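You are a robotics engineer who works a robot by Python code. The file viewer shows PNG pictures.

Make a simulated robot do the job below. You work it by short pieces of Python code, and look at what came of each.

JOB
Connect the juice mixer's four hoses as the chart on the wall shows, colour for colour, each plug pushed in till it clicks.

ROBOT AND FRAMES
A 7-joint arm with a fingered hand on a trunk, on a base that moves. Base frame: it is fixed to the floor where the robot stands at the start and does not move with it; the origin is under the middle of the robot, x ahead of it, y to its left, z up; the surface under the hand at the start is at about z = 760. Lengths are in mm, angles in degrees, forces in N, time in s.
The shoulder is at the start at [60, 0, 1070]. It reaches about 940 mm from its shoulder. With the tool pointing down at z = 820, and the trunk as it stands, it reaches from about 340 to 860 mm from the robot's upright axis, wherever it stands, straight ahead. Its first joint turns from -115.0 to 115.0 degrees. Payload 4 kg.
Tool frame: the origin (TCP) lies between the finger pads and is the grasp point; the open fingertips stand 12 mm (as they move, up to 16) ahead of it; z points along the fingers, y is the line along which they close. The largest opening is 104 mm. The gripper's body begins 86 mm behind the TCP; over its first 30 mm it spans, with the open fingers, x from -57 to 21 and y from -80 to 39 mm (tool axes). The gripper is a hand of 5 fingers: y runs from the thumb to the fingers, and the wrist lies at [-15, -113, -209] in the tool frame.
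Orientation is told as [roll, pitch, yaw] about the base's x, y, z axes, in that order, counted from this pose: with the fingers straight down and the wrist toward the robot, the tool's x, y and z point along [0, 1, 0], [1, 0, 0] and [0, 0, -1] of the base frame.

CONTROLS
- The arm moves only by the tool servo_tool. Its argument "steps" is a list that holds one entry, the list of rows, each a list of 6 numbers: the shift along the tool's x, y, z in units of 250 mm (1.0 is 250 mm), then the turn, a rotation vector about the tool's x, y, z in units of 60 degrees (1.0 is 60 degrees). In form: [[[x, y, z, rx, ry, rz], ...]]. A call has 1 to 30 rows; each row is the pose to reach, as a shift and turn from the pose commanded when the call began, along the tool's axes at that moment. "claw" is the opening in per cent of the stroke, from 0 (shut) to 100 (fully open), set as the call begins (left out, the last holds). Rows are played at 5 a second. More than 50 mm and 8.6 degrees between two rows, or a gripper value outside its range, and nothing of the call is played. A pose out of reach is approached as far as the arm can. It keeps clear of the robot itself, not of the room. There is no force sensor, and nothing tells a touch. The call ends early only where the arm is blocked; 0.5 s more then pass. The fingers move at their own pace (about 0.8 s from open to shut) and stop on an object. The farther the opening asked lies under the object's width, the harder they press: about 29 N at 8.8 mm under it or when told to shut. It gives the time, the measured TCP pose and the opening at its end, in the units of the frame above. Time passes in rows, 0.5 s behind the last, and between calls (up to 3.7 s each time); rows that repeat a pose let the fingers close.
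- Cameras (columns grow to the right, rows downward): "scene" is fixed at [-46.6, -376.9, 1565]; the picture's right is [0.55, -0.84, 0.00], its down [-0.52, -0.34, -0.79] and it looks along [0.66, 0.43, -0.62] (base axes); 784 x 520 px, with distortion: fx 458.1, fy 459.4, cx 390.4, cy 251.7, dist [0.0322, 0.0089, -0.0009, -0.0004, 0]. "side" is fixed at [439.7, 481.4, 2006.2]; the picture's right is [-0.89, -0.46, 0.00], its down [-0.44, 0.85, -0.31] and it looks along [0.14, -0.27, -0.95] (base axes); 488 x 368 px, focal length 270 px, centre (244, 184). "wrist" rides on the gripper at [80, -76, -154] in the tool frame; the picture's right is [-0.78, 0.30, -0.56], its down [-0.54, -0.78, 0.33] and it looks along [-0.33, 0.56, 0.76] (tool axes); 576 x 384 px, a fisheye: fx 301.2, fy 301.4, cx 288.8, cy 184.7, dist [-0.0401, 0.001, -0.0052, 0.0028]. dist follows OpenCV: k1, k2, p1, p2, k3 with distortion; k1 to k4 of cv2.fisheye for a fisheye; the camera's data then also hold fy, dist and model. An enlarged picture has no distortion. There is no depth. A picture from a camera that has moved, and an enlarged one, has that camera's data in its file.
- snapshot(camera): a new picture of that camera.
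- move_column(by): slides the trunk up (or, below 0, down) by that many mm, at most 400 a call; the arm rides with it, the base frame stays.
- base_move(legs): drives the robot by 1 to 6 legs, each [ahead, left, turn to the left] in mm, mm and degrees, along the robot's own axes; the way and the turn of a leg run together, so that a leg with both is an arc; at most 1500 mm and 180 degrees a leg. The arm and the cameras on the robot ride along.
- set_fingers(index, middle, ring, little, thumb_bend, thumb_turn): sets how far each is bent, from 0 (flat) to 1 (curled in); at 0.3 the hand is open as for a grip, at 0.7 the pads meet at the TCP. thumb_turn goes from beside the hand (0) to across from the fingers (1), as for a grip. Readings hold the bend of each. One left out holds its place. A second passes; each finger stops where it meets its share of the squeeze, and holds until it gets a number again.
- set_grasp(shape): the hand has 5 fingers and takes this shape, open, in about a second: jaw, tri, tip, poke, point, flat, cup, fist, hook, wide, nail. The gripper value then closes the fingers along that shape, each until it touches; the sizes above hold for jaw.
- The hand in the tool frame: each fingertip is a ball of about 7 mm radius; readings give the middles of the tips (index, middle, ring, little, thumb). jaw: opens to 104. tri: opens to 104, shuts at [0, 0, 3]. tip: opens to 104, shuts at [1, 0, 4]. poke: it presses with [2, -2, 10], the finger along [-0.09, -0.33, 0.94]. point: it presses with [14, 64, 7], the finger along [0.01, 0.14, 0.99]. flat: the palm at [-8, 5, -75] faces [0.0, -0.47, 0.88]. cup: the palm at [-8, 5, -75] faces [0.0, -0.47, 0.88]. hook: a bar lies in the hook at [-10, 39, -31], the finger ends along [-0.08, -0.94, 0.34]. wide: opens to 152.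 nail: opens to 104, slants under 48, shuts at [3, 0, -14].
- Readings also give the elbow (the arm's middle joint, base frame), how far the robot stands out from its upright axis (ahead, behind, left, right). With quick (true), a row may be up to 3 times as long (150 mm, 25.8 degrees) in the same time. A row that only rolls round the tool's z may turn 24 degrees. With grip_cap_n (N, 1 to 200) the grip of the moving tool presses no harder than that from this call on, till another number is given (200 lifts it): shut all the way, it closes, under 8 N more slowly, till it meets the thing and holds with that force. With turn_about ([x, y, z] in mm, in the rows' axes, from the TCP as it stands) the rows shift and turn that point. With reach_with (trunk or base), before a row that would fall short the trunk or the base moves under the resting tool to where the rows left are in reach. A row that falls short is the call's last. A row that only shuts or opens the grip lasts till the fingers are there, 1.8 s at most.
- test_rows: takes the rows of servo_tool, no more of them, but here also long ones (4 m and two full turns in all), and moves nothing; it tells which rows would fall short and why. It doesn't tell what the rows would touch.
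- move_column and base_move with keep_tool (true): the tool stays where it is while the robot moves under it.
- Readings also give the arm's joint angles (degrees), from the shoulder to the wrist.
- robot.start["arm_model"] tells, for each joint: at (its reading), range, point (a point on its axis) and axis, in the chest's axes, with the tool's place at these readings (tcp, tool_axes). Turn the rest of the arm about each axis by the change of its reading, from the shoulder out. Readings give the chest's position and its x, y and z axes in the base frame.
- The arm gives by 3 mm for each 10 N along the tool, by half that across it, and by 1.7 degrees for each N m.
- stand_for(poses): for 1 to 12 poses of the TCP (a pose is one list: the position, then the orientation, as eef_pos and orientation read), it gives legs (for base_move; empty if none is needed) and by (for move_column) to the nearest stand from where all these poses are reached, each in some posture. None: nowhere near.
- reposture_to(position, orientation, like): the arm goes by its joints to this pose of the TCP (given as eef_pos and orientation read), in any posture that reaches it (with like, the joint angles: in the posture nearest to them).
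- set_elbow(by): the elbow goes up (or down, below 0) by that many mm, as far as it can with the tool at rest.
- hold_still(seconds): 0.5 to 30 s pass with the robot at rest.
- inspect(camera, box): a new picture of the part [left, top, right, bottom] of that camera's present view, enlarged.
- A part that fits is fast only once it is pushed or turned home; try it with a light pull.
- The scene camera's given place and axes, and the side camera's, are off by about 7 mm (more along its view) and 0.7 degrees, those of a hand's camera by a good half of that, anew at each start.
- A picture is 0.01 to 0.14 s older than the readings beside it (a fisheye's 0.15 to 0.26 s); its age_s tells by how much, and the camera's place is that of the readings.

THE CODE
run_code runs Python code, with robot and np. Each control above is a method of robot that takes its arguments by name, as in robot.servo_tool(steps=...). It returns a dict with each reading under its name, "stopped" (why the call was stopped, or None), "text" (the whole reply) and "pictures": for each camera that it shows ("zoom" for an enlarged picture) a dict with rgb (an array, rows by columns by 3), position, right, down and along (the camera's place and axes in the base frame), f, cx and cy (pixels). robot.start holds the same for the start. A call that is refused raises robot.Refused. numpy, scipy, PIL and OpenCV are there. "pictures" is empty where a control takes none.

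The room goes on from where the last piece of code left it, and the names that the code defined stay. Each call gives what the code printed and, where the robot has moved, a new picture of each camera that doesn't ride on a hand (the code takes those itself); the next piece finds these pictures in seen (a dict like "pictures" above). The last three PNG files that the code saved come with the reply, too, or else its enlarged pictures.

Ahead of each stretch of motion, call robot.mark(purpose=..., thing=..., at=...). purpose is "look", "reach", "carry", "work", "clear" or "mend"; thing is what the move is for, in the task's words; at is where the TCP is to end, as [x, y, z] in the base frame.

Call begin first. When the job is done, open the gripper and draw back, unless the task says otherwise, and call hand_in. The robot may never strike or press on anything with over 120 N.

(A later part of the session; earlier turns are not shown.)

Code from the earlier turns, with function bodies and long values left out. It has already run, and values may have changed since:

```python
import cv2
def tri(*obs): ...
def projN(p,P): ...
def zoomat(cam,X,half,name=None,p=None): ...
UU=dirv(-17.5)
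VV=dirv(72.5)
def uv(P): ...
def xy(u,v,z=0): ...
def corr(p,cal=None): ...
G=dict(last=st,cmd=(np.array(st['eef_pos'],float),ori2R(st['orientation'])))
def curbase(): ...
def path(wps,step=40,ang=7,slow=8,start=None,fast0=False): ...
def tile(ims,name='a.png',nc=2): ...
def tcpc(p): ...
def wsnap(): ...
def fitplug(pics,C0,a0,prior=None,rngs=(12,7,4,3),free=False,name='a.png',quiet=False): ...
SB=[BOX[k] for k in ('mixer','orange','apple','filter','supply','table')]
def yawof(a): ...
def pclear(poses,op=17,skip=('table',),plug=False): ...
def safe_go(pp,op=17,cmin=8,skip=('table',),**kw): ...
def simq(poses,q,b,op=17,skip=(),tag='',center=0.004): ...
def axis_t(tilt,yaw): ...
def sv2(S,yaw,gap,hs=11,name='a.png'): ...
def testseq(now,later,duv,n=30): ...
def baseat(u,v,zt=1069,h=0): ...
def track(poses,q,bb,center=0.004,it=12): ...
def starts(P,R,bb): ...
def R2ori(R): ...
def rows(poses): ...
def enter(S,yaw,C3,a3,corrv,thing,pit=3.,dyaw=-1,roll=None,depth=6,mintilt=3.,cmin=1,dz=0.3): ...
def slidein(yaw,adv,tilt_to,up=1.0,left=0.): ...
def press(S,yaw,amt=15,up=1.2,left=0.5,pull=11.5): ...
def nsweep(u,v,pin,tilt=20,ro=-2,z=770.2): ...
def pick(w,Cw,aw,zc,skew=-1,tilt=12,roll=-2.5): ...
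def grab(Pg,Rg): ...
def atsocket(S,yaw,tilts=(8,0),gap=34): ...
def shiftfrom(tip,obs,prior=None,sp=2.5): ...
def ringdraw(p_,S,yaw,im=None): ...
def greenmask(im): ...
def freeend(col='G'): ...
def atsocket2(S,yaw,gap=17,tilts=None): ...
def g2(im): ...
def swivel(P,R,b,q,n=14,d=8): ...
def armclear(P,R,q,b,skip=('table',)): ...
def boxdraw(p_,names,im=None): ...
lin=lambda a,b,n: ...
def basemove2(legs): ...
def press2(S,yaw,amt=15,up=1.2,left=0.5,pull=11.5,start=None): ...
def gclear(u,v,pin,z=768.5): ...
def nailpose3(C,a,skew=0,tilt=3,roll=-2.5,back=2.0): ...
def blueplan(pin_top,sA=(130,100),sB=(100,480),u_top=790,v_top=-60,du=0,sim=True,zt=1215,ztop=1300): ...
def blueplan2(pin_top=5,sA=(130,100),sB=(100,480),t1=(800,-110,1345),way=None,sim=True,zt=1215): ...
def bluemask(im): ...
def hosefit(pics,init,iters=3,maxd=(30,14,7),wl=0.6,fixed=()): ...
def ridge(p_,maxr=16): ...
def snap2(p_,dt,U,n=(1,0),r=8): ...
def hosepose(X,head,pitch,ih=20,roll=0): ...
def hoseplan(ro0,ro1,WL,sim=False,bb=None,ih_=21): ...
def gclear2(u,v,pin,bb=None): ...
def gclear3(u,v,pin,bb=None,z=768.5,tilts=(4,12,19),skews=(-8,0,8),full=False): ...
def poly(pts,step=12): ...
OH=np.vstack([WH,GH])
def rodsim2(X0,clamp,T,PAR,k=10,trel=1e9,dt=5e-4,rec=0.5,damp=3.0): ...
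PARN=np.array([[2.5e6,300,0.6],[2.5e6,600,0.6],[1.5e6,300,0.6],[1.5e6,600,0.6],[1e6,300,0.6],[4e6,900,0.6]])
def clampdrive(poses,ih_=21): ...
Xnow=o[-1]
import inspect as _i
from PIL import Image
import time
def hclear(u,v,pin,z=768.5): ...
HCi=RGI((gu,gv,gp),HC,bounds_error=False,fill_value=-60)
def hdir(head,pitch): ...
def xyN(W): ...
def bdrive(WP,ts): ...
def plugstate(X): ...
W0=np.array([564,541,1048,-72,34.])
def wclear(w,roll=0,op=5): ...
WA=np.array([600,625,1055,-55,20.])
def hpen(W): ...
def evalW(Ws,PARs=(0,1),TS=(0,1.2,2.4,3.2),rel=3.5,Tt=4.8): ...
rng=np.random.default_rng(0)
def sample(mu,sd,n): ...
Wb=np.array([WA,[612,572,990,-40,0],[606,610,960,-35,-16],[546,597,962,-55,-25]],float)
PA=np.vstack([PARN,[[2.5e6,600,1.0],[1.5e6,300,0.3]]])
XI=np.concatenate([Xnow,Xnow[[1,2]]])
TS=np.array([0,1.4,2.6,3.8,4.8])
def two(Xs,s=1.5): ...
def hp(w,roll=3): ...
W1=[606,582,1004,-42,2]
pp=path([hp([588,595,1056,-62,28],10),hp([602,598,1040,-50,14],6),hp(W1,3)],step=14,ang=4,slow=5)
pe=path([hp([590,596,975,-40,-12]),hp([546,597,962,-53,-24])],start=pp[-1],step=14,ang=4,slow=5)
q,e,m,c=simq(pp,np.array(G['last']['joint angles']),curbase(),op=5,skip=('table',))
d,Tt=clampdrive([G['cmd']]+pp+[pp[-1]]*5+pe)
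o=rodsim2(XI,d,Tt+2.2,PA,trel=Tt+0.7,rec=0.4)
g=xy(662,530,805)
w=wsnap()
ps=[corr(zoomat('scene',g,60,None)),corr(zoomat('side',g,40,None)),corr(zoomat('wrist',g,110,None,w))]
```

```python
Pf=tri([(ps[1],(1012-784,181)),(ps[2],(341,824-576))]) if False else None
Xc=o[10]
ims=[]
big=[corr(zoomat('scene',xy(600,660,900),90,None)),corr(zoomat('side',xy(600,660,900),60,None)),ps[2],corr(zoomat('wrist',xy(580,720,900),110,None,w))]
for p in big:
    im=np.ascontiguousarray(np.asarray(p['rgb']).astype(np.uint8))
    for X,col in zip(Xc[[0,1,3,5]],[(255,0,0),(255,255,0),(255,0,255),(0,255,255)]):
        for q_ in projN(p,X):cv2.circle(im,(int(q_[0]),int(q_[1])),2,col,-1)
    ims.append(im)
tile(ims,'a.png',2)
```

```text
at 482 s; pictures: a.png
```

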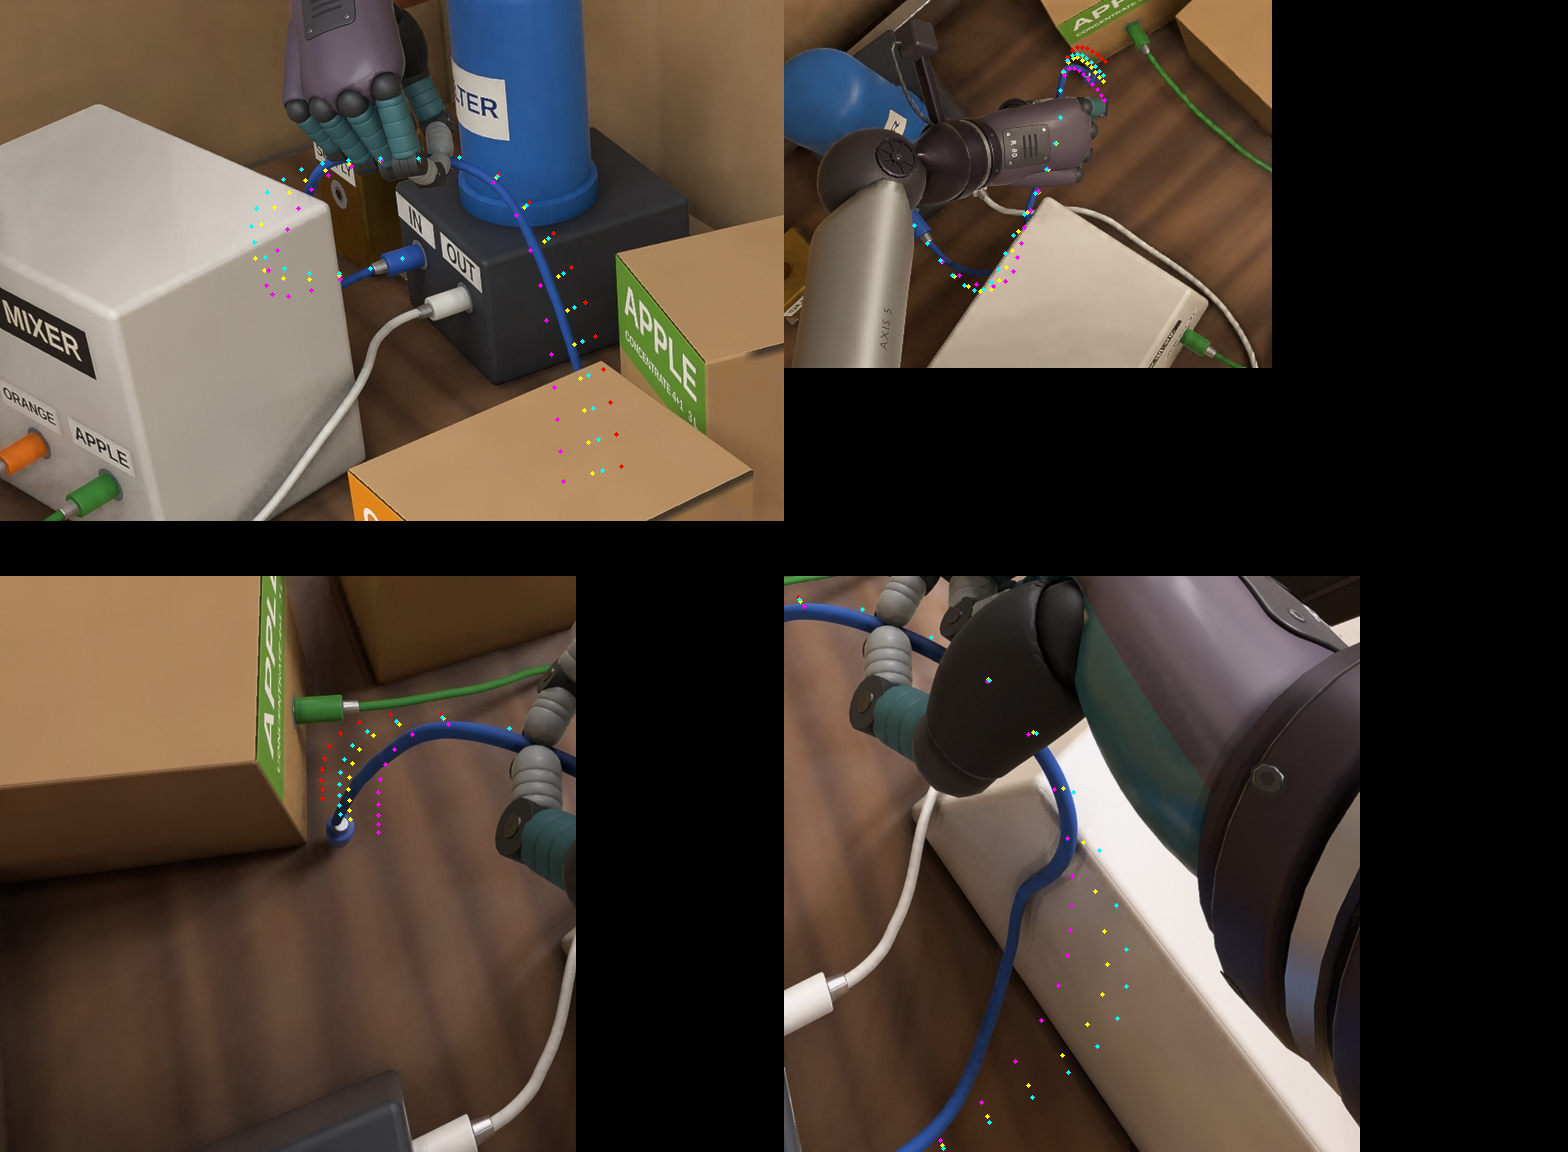

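```python
Pf,e=tri((ps[1],1012-784,180),(ps[2],341,825-576));print(uv(Pf),Pf[2],e)
z1=corr(zoomat('side',xy(662,535,810),14,None));z2=corr(zoomat('wrist',xy(662,535,800),40,None,w))
tile([np.asarray(p['rgb']).astype(np.uint8) for p in (z1,z2)],'a.png',2)
```

```text
[672.7 536.7] 807.9557826536892 [0.8, 0.8]
at 482 s; pictures: a.png
```

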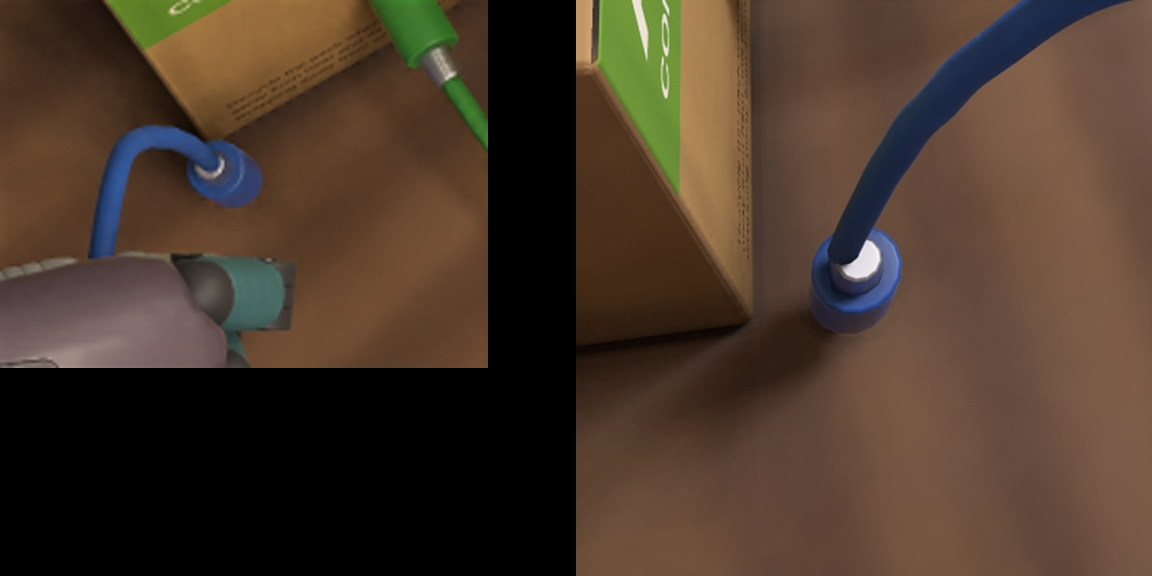

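```python
from scipy.optimize import least_squares
from scipy.spatial import cKDTree
def skel(p,maxr=14,excl=None):
    dt=ridge(p);mx=cv2.dilate(dt,np.ones((3,3)));k=(dt>0.88*mx)&(dt>1.2)&(dt<maxr)
    big_=cv2.dilate((dt>maxr).astype(np.uint8),np.ones((45,45)));k&=big_==0
    y,x=np.nonzero(k);return np.c_[x,y].astype(float)
views=[big[0],big[1],big[2],big[3]]
SK=[skel(p,m_) for p,m_ in zip(views,(10,7,13,13))]
SK[0]=SK[0][~((SK[0][:,0]>440)&(SK[0][:,1]<165))&~((SK[0][:,0]>545)&(SK[0][:,1]<250))]
SK[1]=SK[1][(SK[1][:,0]>128)]
Pp,Rq=tcpc(w);pin_=Pp+Rq@np.array([3,-0.5,-13.6]);ap=Rq@axis_t(21,0)
X0=Xc[1].copy()
def dens(X,n=8):return np.concatenate([np.linspace(a,b,n,endpoint=False) for a,b in zip(X[:-1],X[1:])])
def res(x,sc_):
    X=X0.copy();X[:-2]=x.reshape(-1,3);r=[(np.linalg.norm(np.diff(X,axis=0),axis=1)-25)*1.0,(0.25*np.diff(X,2,axis=0)).ravel(),(0.3*np.diff(X,3,axis=0)).ravel(),((X[10]+X[11])/2-pin_)*2,(X[1]*0.5+X[2]*0.5-Pf-[0,0,0])*1.5,(X[0]-X[2]-[0,0,-50])*0.2]
    D=dens(X,20)
    for p,S in zip(views,SK):
        S=S[::max(1,len(S)//60)];U=projN(p,D);d,i=cKDTree(U).query(S);mm=d*np.linalg.norm(D[i]-p['position'],axis=1)/p['f'];r.append(0.7*sc_*np.arcsinh(mm/sc_)**0.999*np.where(mm<60,1,0.2))
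    return np.concatenate(r)
x=X0[:-2].ravel()
for sc_ in (10,3):x=least_squares(res,x,args=(sc_,),max_nfev=40,diff_step=None).x
Xr=X0.copy();Xr[:-2]=x.reshape(-1,3)
print([ (int(uv(p)[0]),int(uv(p)[1]),int(p[2])) for p in Xr],np.linalg.norm(np.diff(Xr,axis=0),axis=1).round())
ims=[]
for p,S in zip(views,SK):
    im=np.ascontiguousarray(np.asarray(p['rgb']).astype(np.uint8))
    for q_ in S:im[int(q_[1]),int(q_[0])]=(255,255,255)
    for q_ in projN(p,Xr):cv2.circle(im,(int(q_[0]),int(q_[1])),2,(255,0,0),-1)
    ims.append(im)
tile(ims,'a.png',2)
```

```text
[(678, 533, 770), (674, 537, 795), (671, 537, 820), (667, 537, 845), (662, 538, 869), (658, 541, 894), (653, 544, 918), (647, 548, 942), (641, 552, 965), (631, 560, 986), (616, 574, 999), (599, 591, 1004), (585, 611, 1003), (574, 633, 996), (568, 654, 983), (564, 670, 964), (562, 680, 941), (560, 686, 916), (558, 692, 892), (557, 702, 868), (558, 716, 847), (565, 733, 830), (579, 751, 819), (599, 768, 815), (624, 777, 817), (651, 780, 820), (676, 777, 820)] [25. 25. 25. 25. 25. 25. 25. 25. 24. 24. 25. 25. 25. 25. 25. 25. 26. 26.
 25. 25. 25. 25. 26. 27. 27. 25.]
at 482 s; pictures: a.png
```

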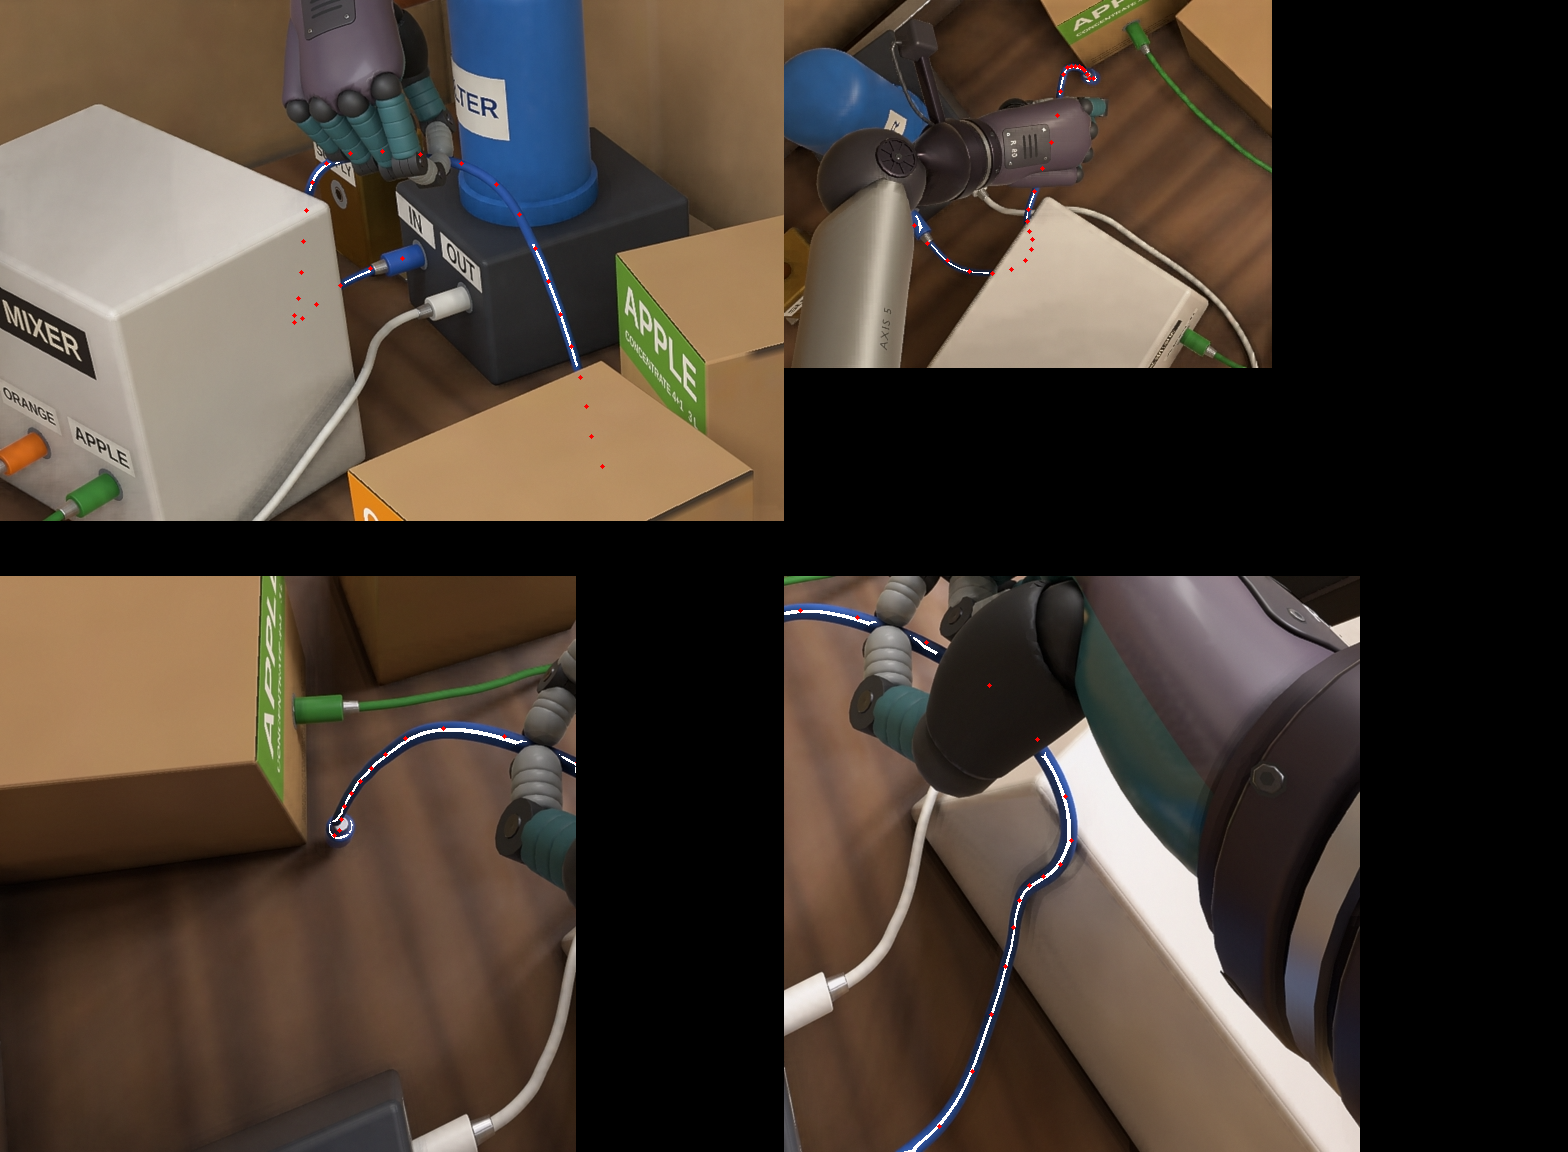

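```python
Xs=Xr.copy()
for it in range(200):
    e=np.diff(Xs,axis=0);L=np.linalg.norm(e,axis=1,keepdims=True);c_=(L-25)*e/L*0.4;Xs[:-2]+=c_[:-1];Xs[1:-2]-=c_[:-2]
PB=np.array([[0.8e6,250,0.8],[1.4e6,350,0.8],[2.5e6,600,0.6]])
WS=np.array([606,582,1004,-42,2.])
def evalB(Ws,TS=(0,1.0,2.0),rel=2.5,Tt=4.2,PB=PB):
    n=len(Ws);k=len(PB);o=rodsim3(Xs,bdrive(np.repeat(Ws,k,0),np.array(TS)),Tt,np.tile(PB,(n,1)),trel=rel,rec=rel)
    s=plugstate(o[-1]);sc=HCi(s[:,[0,1,3]])-np.maximum(0,s[:,2]-773)*2
    return sc.reshape(n,k),s.reshape(n,k,5),o
def sampleB(mu,sd,n):
    out=[];tries=0
    while len(out)<n and tries<3000:
        tries+=1;W=np.vstack([WS,mu+sd*rng.standard_normal(mu.shape)])
        if W[:,3].min()<-80 or W[:,4].min()<-38:continue
        if hpen(W)>=14:out.append(W)
    return np.array(out),tries
mu=np.array([[590,605,980,-45,-12],[560,620,970,-58,-22]],float);sd=np.array([[18,15,12,12,10],[30,25,22,15,10]],float)
t0=time.time()
for it in range(3):
    Ws,tr=sampleB(mu,sd,28);sc,s,o=evalB(Ws)
    f=0.5*sc.min(1)+0.5*sc.mean(1);ix=np.argsort(-f)
    print('it',it,tr,time.time()-t0,'median',np.median(f))
    for i in ix[:7]:print(Ws[i,1:].round().astype(int).tolist(),sc[i].round(),s[i][:,[0,1,3]].round().astype(int).tolist())
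    mu=Ws[ix[:7],1:].mean(0);sd=0.6*sd+0.4*Ws[ix[:7],1:].std(0)
print(mu.round(),sd.round())
```

```text
it 0 71 33.329710483551025 median -55.25753610153914
[[591, 602, 976, -18, -3], [558, 623, 975, -71, -28]] [14. 20. 22.] [[642, 530, 32], [642, 537, 0], [650, 539, -6]]
[[602, 619, 982, -53, -16], [550, 600, 961, -69, -22]] [15. 18. 17.] [[641, 534, 35], [634, 542, -2], [636, 537, -1]]
[[597, 589, 957, -33, -16], [577, 613, 948, -52, -29]] [ 2. 13. 29.] [[647, 534, 26], [650, 524, 4], [649, 532, -9]]
[[592, 604, 990, -44, -19], [543, 615, 969, -63, -25]] [36. -4. 19.] [[638, 538, -14], [633, 530, 18], [635, 535, -2]]
[[582, 622, 972, -24, -1], [542, 555, 964, -44, -10]] [4. 7. 2.] [[650, 527, 26], [653, 527, 12], [656, 529, 28]]
[[572, 607, 993, -29, -12], [533, 601, 976, -56, -23]] [4. 9. 1.] [[627, 544, 1], [635, 542, 33], [634, 552, 33]]
[[577, 587, 989, -26, 0], [520, 603, 975, -56, -21]] [ 6. -3. -8.] [[630, 546, 35], [630, 544, 28], [629, 549, 9]]
it 1 49 66.82120966911316 median -6.153274151625691
[[600, 613, 979, -53, -10], [534, 600, 948, -58, -32]] [23. 16. 20.] [[638, 539, -3], [632, 541, -2], [634, 535, -3]]
[[611, 609, 976, -43, -7], [558, 613, 964, -56, -24]] [11.  4. 21.] [[644, 539, 37], [646, 523, 15], [646, 535, -1]]
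[[574, 615, 981, -40, -24], [554, 614, 968, -64, -25]] [12.  2. 17.] [[641, 541, 38], [643, 526, 20], [637, 537, 0]]
[[583, 580, 989, -36, -9], [548, 608, 966, -55, -24]] [12. -0. 24.] [[637, 539, 34], [634, 524, 17], [637, 532, -4]]
[[605, 593, 976, -38, 11], [533, 612, 968, -74, -16]] [11.  2. 13.] [[643, 539, 37], [643, 526, 12], [627, 537, -5]]
[[583, 611, 976, -46, -8], [543, 584, 975, -66, -28]] [7. 4. 7.] [[645, 532, 29], [643, 526, 9], [640, 529, 6]]
[[591, 633, 969, -11, -10], [564, 601, 988, -65, -22]] [-2. -5. 26.] [[643, 514, 33], [653, 523, 44], [643, 541, -4]]
it 2 37 94.87945103645325 median 1.241757855670422
[[607, 596, 974, -49, -19], [547, 602, 952, -52, -28]] [10. 26. 26.] [[646, 537, 35], [646, 539, -5], [642, 529, -4]]
[[601, 607, 974, -45, -10], [552, 595, 959, -67, -20]] [ 8. 26. 20.] [[644, 532, 30], [642, 538, -4], [645, 532, 0]]
[[608, 605, 987, -44, -12], [563, 608, 969, -62, -28]] [15.  4. 21.] [[639, 536, 34], [634, 530, 25], [638, 536, -1]]
[[584, 600, 970, -44, -1], [572, 625, 978, -60, -23]] [ 7.  4. 24.] [[639, 531, 27], [646, 523, 15], [643, 530, -7]]
[[571, 594, 973, -45, 1], [570, 596, 961, -75, -16]] [ 7.  4. 17.] [[643, 528, 27], [637, 524, 22], [629, 529, -4]]
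[[614, 597, 955, -40, -4], [552, 594, 966, -54, -25]] [ 6.  4. 16.] [[650, 541, 35], [655, 524, 17], [650, 532, 3]]
[[591, 609, 968, -44, -15], [574, 600, 958, -63, -31]] [ 8.  1. 24.] [[647, 530, 30], [647, 526, 20], [643, 531, -2]]
[[596. 601. 972. -44.  -9.]
 [561. 603. 963. -62. -24.]] [[14. 11.  9.  8.  8.]
 [16. 15. 12.  9.  6.]]
at 482 s; pictures: none, as the robot has not moved
```

```python
mu2=np.array([[600,625,985,-52,-12],[585,680,985,-62,-24]],float);sd2=np.array([[18,20,14,12,10],[28,25,18,12,10]],float)
t0=time.time()
for it in range(2):
    Ws,tr=sampleB(mu2,sd2,32);sc,s,o=evalB(Ws)
    f=0.5*sc.min(1)+0.5*sc.mean(1);ix=np.argsort(-f)
    print('it',it,tr,time.time()-t0,'median',np.median(f))
    for i in ix[:14]:print(Ws[i,1:].round().astype(int).tolist(),sc[i].round(),s[i][:,[0,1,3]].round().astype(int).tolist())
    mu2=Ws[ix[:7],1:].mean(0);sd2=0.6*sd2+0.4*Ws[ix[:7],1:].std(0)
print(mu2.round(),sd2.round())
Image.fromarray(np.vstack([two(o[-1][ix[0]*3:ix[0]*3+3]),two(o[-1][ix[1]*3:ix[1]*3+3])])).save('a.png')
```

```text
it 0 64 25.68787670135498 median -56.61167862313346
[[592, 648, 988, -41, 0], [578, 668, 985, -75, -16]] [ 10. -60.   0.] [[631, 540, 35], [654, 543, 87], [642, 570, -6]]
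[[578, 574, 971, -48, -31], [569, 672, 984, -63, -20]] [-60.   8.  -3.] [[623, 559, 47], [624, 569, -10], [624, 572, -19]]
[[570, 646, 996, -69, -25], [626, 682, 971, -79, -24]] [-17. -60. -14.] [[653, 572, -133], [650, 556, 164], [625, 569, -107]]
[[620, 619, 976, -72, -4], [617, 660, 983, -77, -22]] [-60. -60.  24.] [[669, 561, -158], [682, 535, -150], [643, 538, -22]]
[[596, 607, 980, -45, -2], [522, 656, 995, -54, -23]] [-48. -24. -56.] [[591, 584, 16], [595, 572, 42], [588, 581, 13]]
[[608, 627, 1006, -34, -24], [590, 665, 985, -62, -22]] [-62. -60.   7.] [[659, 539, 115], [663, 544, 107], [642, 573, -1]]
[[589, 612, 989, -78, -16], [623, 677, 982, -61, -26]] [-60. -60. -10.] [[674, 560, -160], [661, 549, 163], [638, 566, -98]]
[[592, 593, 988, -66, 0], [611, 681, 984, -50, -19]] [-60. -60. -13.] [[672, 569, -169], [664, 556, 160], [644, 578, -100]]
[[609, 647, 981, -59, -16], [584, 638, 1013, -44, -16]] [-60. -60. -13.] [[630, 586, 119], [646, 566, 109], [616, 570, 6]]
[[611, 638, 1000, -70, -13], [613, 685, 985, -61, -23]] [-60. -60. -20.] [[658, 571, -170], [662, 559, 156], [645, 575, -113]]
[[608, 638, 970, -48, -14], [605, 616, 1004, -71, -20]] [-65. -60.   1.] [[666, 534, 116], [658, 529, 115], [620, 541, -1]]
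[[583, 626, 992, -41, -26], [570, 686, 989, -37, -17]] [-60. -60. -23.] [[658, 570, 149], [651, 567, 101], [624, 590, 2]]
[[604, 637, 1006, -43, -9], [582, 683, 998, -62, -19]] [-60. -60. -30.] [[657, 578, 122], [656, 582, 97], [631, 603, 13]]
[[610, 637, 1005, -68, -13], [567, 701, 995, -72, -22]] [-60. -60. -37.] [[628, 578, 117], [628, 580, 121], [610, 604, -14]]
it 1 66 50.91787075996399 median -53.66742096283004
[[616, 566, 992, -54, -15], [600, 674, 974, -72, -33]] [-10. -60.  18.] [[653, 561, -103], [680, 530, -171], [639, 544, -41]]
[[580, 587, 972, -45, -20], [620, 661, 963, -77, -21]] [  6. -72.  21.] [[650, 549, 40], [669, 515, 93], [647, 538, -22]]
[[592, 599, 988, -34, -23], [578, 642, 991, -58, -30]] [ 14. -73.  14.] [[639, 537, 34], [655, 521, 77], [636, 544, -6]]
[[618, 620, 992, -61, -5], [560, 671, 991, -69, -16]] [ -3. -60. -27.] [[616, 554, 42], [622, 550, 92], [609, 577, -6]]
[[618, 613, 999, -42, -24], [583, 635, 999, -69, -22]] [ 10. -71.  -4.] [[633, 540, 33], [641, 533, 92], [620, 555, 1]]
[[589, 642, 978, -37, -8], [618, 657, 962, -66, -16]] [-60. -60.  14.] [[679, 557, -165], [677, 538, -175], [637, 550, -11]]
[[610, 627, 1006, -40, -22], [615, 642, 988, -79, -17]] [-60. -60.   8.] [[663, 533, 64], [658, 537, 103], [635, 563, 4]]
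[[596, 635, 982, -43, -12], [619, 682, 976, -77, -16]] [-60. -60.   7.] [[679, 561, -157], [683, 541, 178], [641, 560, -54]]
[[588, 636, 989, -61, -26], [600, 665, 991, -71, -18]] [-60. -60.   1.] [[677, 550, 154], [672, 547, -157], [623, 555, -8]]
[[606, 632, 986, -52, 1], [640, 648, 965, -77, -14]] [-60. -60.   1.] [[677, 546, 167], [678, 542, -161], [637, 553, 8]]
[[591, 624, 985, -53, -17], [614, 688, 988, -65, -15]] [-60. -60.  -4.] [[674, 580, -162], [673, 570, 154], [633, 577, -13]]
[[582, 629, 976, -41, -17], [601, 657, 999, -70, -22]] [-60. -60.  -5.] [[658, 543, 112], [650, 546, 106], [620, 567, -4]]
[[579, 600, 1010, -75, -10], [618, 668, 970, -64, -27]] [-60. -60. -10.] [[613, 567, -168], [619, 553, 162], [615, 559, -125]]
[[572, 589, 1015, -43, -30], [601, 661, 983, -77, -18]] [-60. -60. -12.] [[631, 551, 161], [631, 541, 148], [624, 571, -117]]
[[603. 608. 990. -45. -17.]
 [596. 654. 981. -70. -22.]] [[16. 22. 12. 12.  9.]
 [27. 17. 13.  9.  7.]]
at 482 s; pictures: a.png
```

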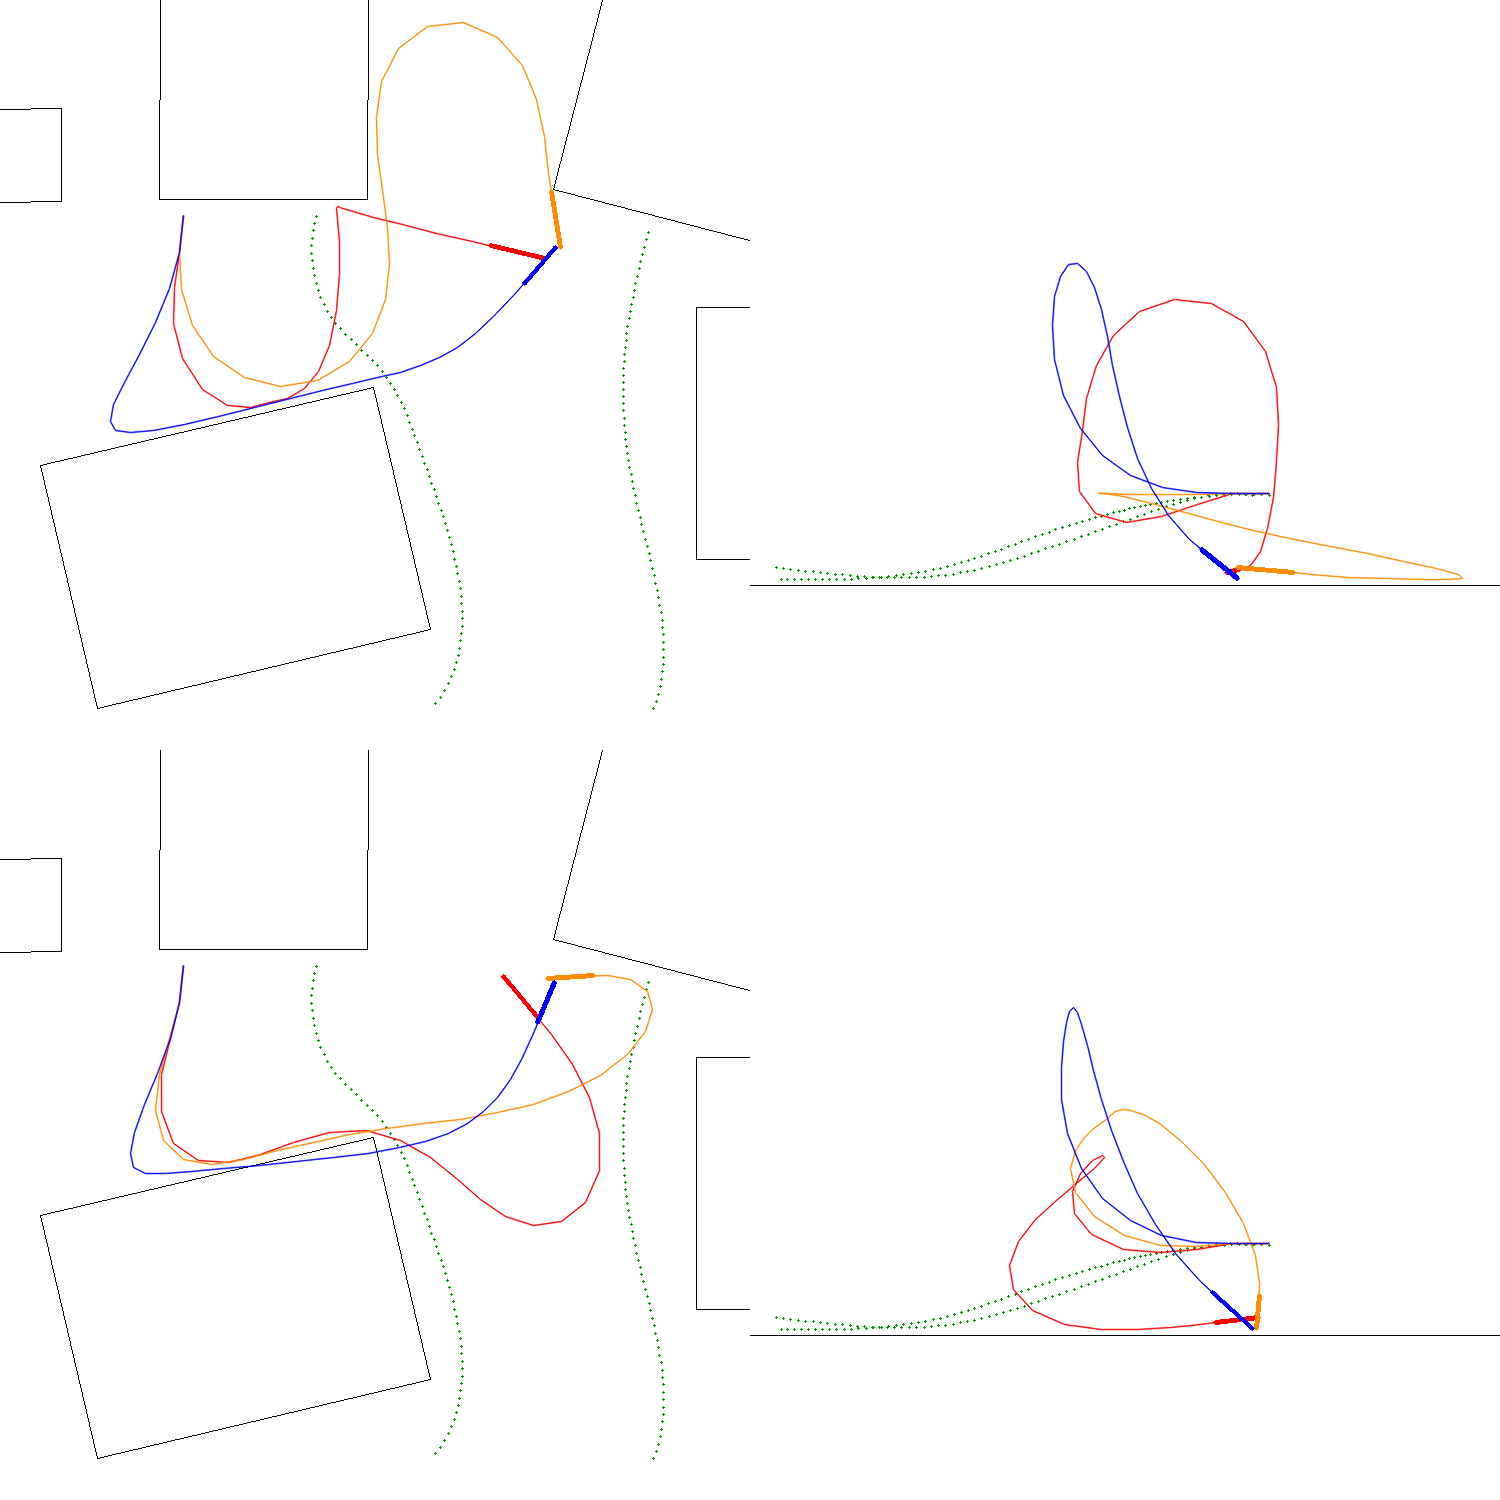

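```python
pp=path([hp([600,604,978,-48,-13]),hp([545,602,960,-57,-27])],step=12,ang=4,slow=5)
print(pclear(pp,op=25).round())
robot.mark(purpose='mend',thing='blue hose plug',at=[float(x) for x in pp[-1][0]])
safe_go(pp+[pp[-1]],op=5)
def look3(g=xy(640,545,800)):
    global w,big
    w=wsnap()
    big=[corr(zoomat('scene',xy(600,620,900),90,None)),corr(zoomat('side',xy(620,600,850),45,None)),corr(zoomat('wrist',g,90,None,w))]
    tile([np.asarray(p['rgb']).astype(np.uint8) for p in big]+[np.asarray(w['rgb']).astype(np.uint8)],'a.png',2)
look3()
```

```text
[53. 47. 41. 37. 33. 29. 27. 26. 25. 22. 21.]
 12 rows; end q [-26.  71. -61.  96.  39.  78. 114.] err 0 margin 37 jump 3 ('mixer', 23, 9)
t 484.8 pos [699.5, 415.7, 947.1] ori [-6.1, 3.1, -164.8] w 0.2 q [-26.6, 70.2, -61.6, 96.9, 39.2, 78.1, 113.9] base [291.9, 554.3, 0.0] 1214.4 stopped None
at 485 s; pictures: scene, side, a.png
```

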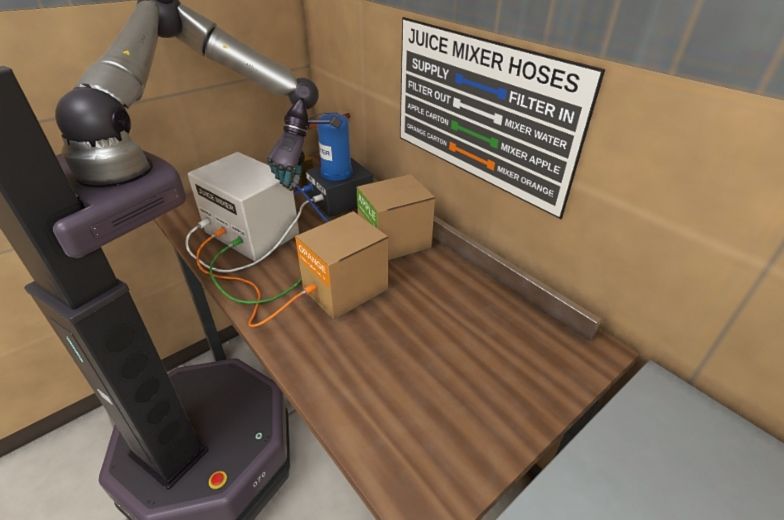

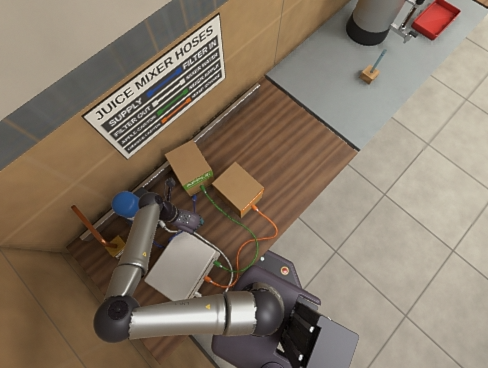

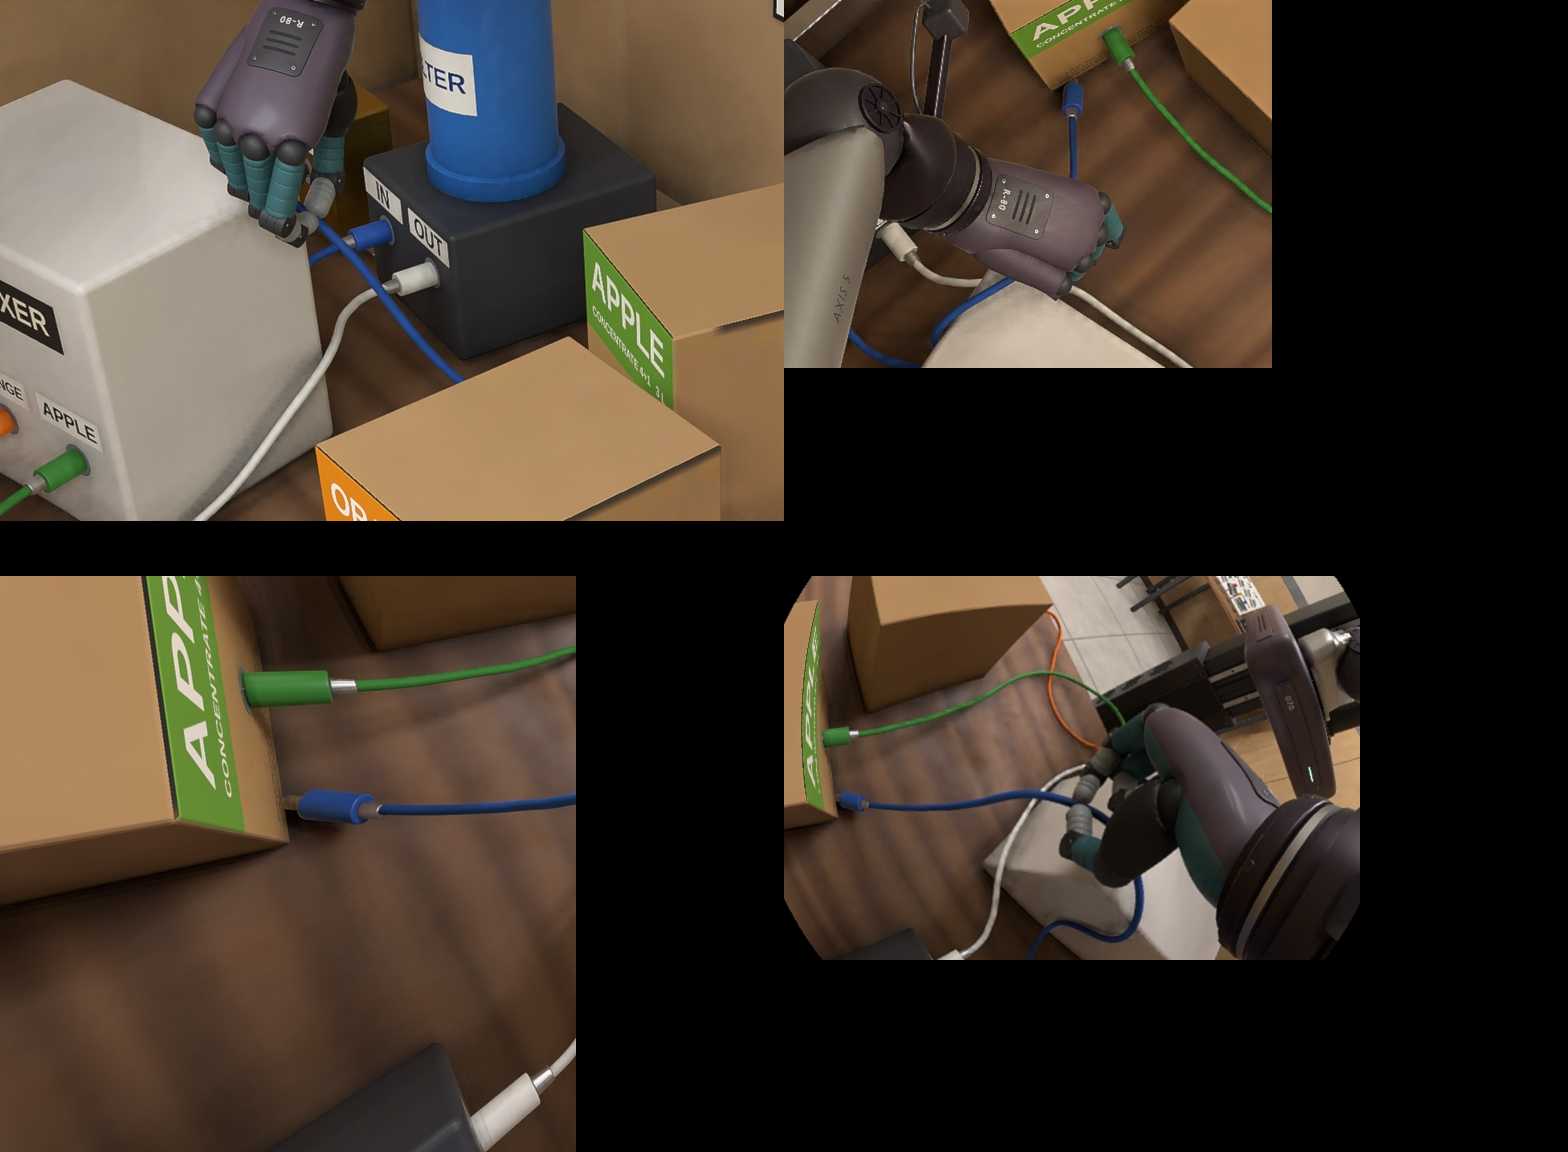

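```python
Pa,e=tri((big[1],1073-784,87),(big[2],303,804-576));Pb,e2=tri((big[1],1073-784,114),(big[2],378,810-576))
print(uv(Pa),Pa[2],e,uv(Pb),Pb[2],e2)
a0=(Pa-Pb)/np.linalg.norm(Pa-Pb)
pz=[corr(zoomat('side',Pa-a0*14,14,None)),corr(zoomat('wrist',Pa-a0*14,45,None,w))]
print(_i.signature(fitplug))
Cb,ab=fitplug(pz,Pa-a0*13,a0,name='b.png',quiet=True)
print(uv(Cb),Cb[2],yawof(ab)+17.5,np.degrees(np.arcsin(ab[2])),'tip',uv(Cb+ab*27.7),(Cb+ab*27.7)[2])
for u_,v_ in [(660,540),(650,545),(640,550),(630,555),(620,560)]:print(u_,v_,[gclear3(u_,v_,p_) for p_ in (-50,-40,-30,-20,-10,0,10)])
```

```text
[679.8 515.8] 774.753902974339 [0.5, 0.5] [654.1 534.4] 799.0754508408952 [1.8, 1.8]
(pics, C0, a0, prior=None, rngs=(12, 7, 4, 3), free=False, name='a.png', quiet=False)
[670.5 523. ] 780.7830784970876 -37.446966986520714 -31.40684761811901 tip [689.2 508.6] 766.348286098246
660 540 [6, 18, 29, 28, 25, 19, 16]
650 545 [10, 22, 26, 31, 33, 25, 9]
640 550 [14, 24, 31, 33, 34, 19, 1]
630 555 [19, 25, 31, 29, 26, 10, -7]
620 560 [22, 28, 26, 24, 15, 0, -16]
at 485 s; pictures: b.png
```

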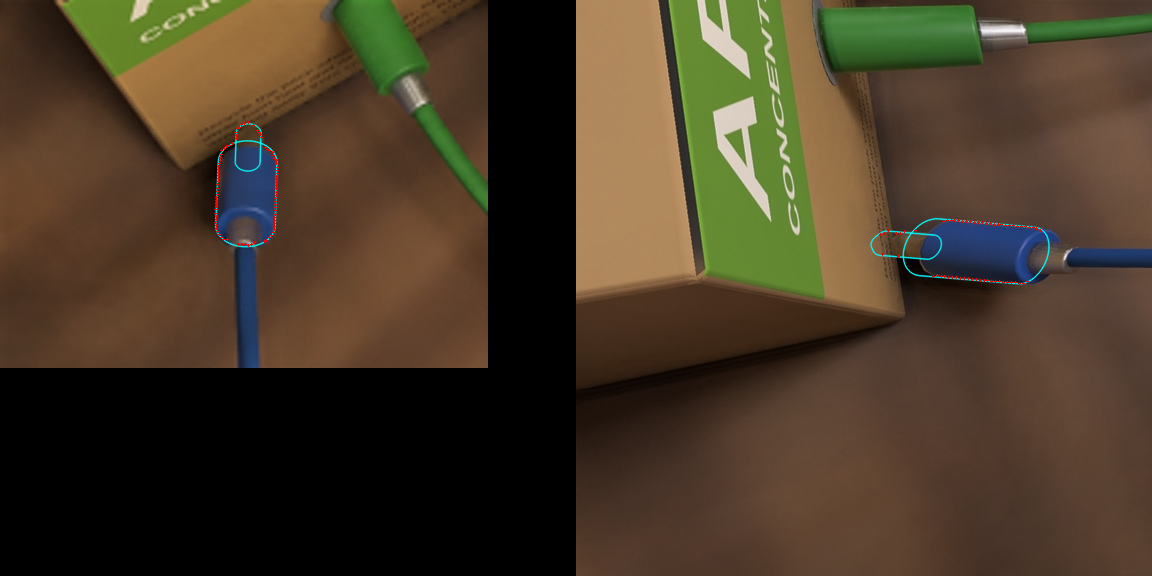

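```python
views=[big[0],big[1],big[2],corr(zoomat('wrist',xy(570,720,900),110,None,w)),corr(zoomat('side',xy(600,740,860),40,None))]
SK=[skel(p,m_) for p,m_ in zip(views,(10,6,8,13,6))]
SK[0]=SK[0][(SK[0][:,1]>198)&~((SK[0][:,0]>420)&(SK[0][:,1]<220))&~((SK[0][:,0]>350)&(SK[0][:,1]<250))]
Pp,Rq=tcpc(w);pin_=Pp+Rq@np.array([3,-0.5,-13.6])
Cb=Cb-ab*2.5
Wn=np.array([545,602,960,-57,-27.])
o=rodsim3(Xs,bdrive(np.array([[WS,[600,604,978,-48,-13],Wn]]),np.array([0,1,2.])),2.6,PB[1:2]);X0=o[-1][0].copy()
X0[:11]=np.linspace(Cb+ab*25,X0[10],11)
def res(x,sc_):
    X=X0.copy();X[:-2]=x.reshape(-1,3);r=[(np.linalg.norm(np.diff(X,axis=0),axis=1)-25)*1.0,(0.2*np.diff(X,2,axis=0)).ravel(),(0.3*np.diff(X,3,axis=0)).ravel(),((X[10]+X[11])/2-pin_)*2,(X[1]-Cb)*2,(X[0]-X[2]-ab*50)*1.0]
    D=dens(X,20)
    for p,S in zip(views,SK):
        S=S[::max(1,len(S)//60)];U=projN(p,D);d,i=cKDTree(U).query(S);mm=d*np.linalg.norm(D[i]-p['position'],axis=1)/p['f'];r.append(0.7*sc_*np.arcsinh(mm/sc_)**0.999*np.where(mm<40,1,0.1))
    return np.concatenate(r)
x=X0[:-2].ravel()
for sc_ in (10,3):x=least_squares(res,x,args=(sc_,),max_nfev=40).x
Xr=X0.copy();Xr[:-2]=x.reshape(-1,3)
print([ (int(uv(p)[0]),int(uv(p)[1]),int(p[2])) for p in Xr],np.linalg.norm(np.diff(Xr,axis=0),axis=1).round())
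ims=[]
for p,S in zip(views,SK):
    im=np.ascontiguousarray(np.asarray(p['rgb']).astype(np.uint8))
    for q_ in S:im[int(q_[1]),int(q_[0])]=(255,255,255)
    for q_ in projN(p,Xr):cv2.circle(im,(int(q_[0]),int(q_[1])),2,(255,0,0),-1)
    ims.append(im)
tile([ims[0],ims[4],ims[2],ims[3]],'a.png',2)
```

```text
[(687, 509, 769), (669, 523, 781), (654, 535, 795), (639, 544, 810), (623, 554, 825), (607, 563, 842), (595, 570, 863), (584, 575, 886), (573, 578, 910), (562, 583, 932), (550, 595, 952), (541, 612, 967), (539, 635, 976), (543, 659, 979), (550, 682, 974), (556, 703, 962), (557, 718, 942), (555, 725, 918), (551, 725, 893), (550, 724, 867), (553, 729, 843), (564, 741, 824), (581, 757, 814), (602, 772, 813), (626, 779, 816), (651, 780, 820), (676, 777, 820)] [26. 23. 23. 24. 25. 25. 26. 26. 26. 26. 25. 24. 24. 25. 25. 25. 25. 26.
 26. 25. 25. 25. 25. 25. 26. 25.]
at 485 s; pictures: a.png
```

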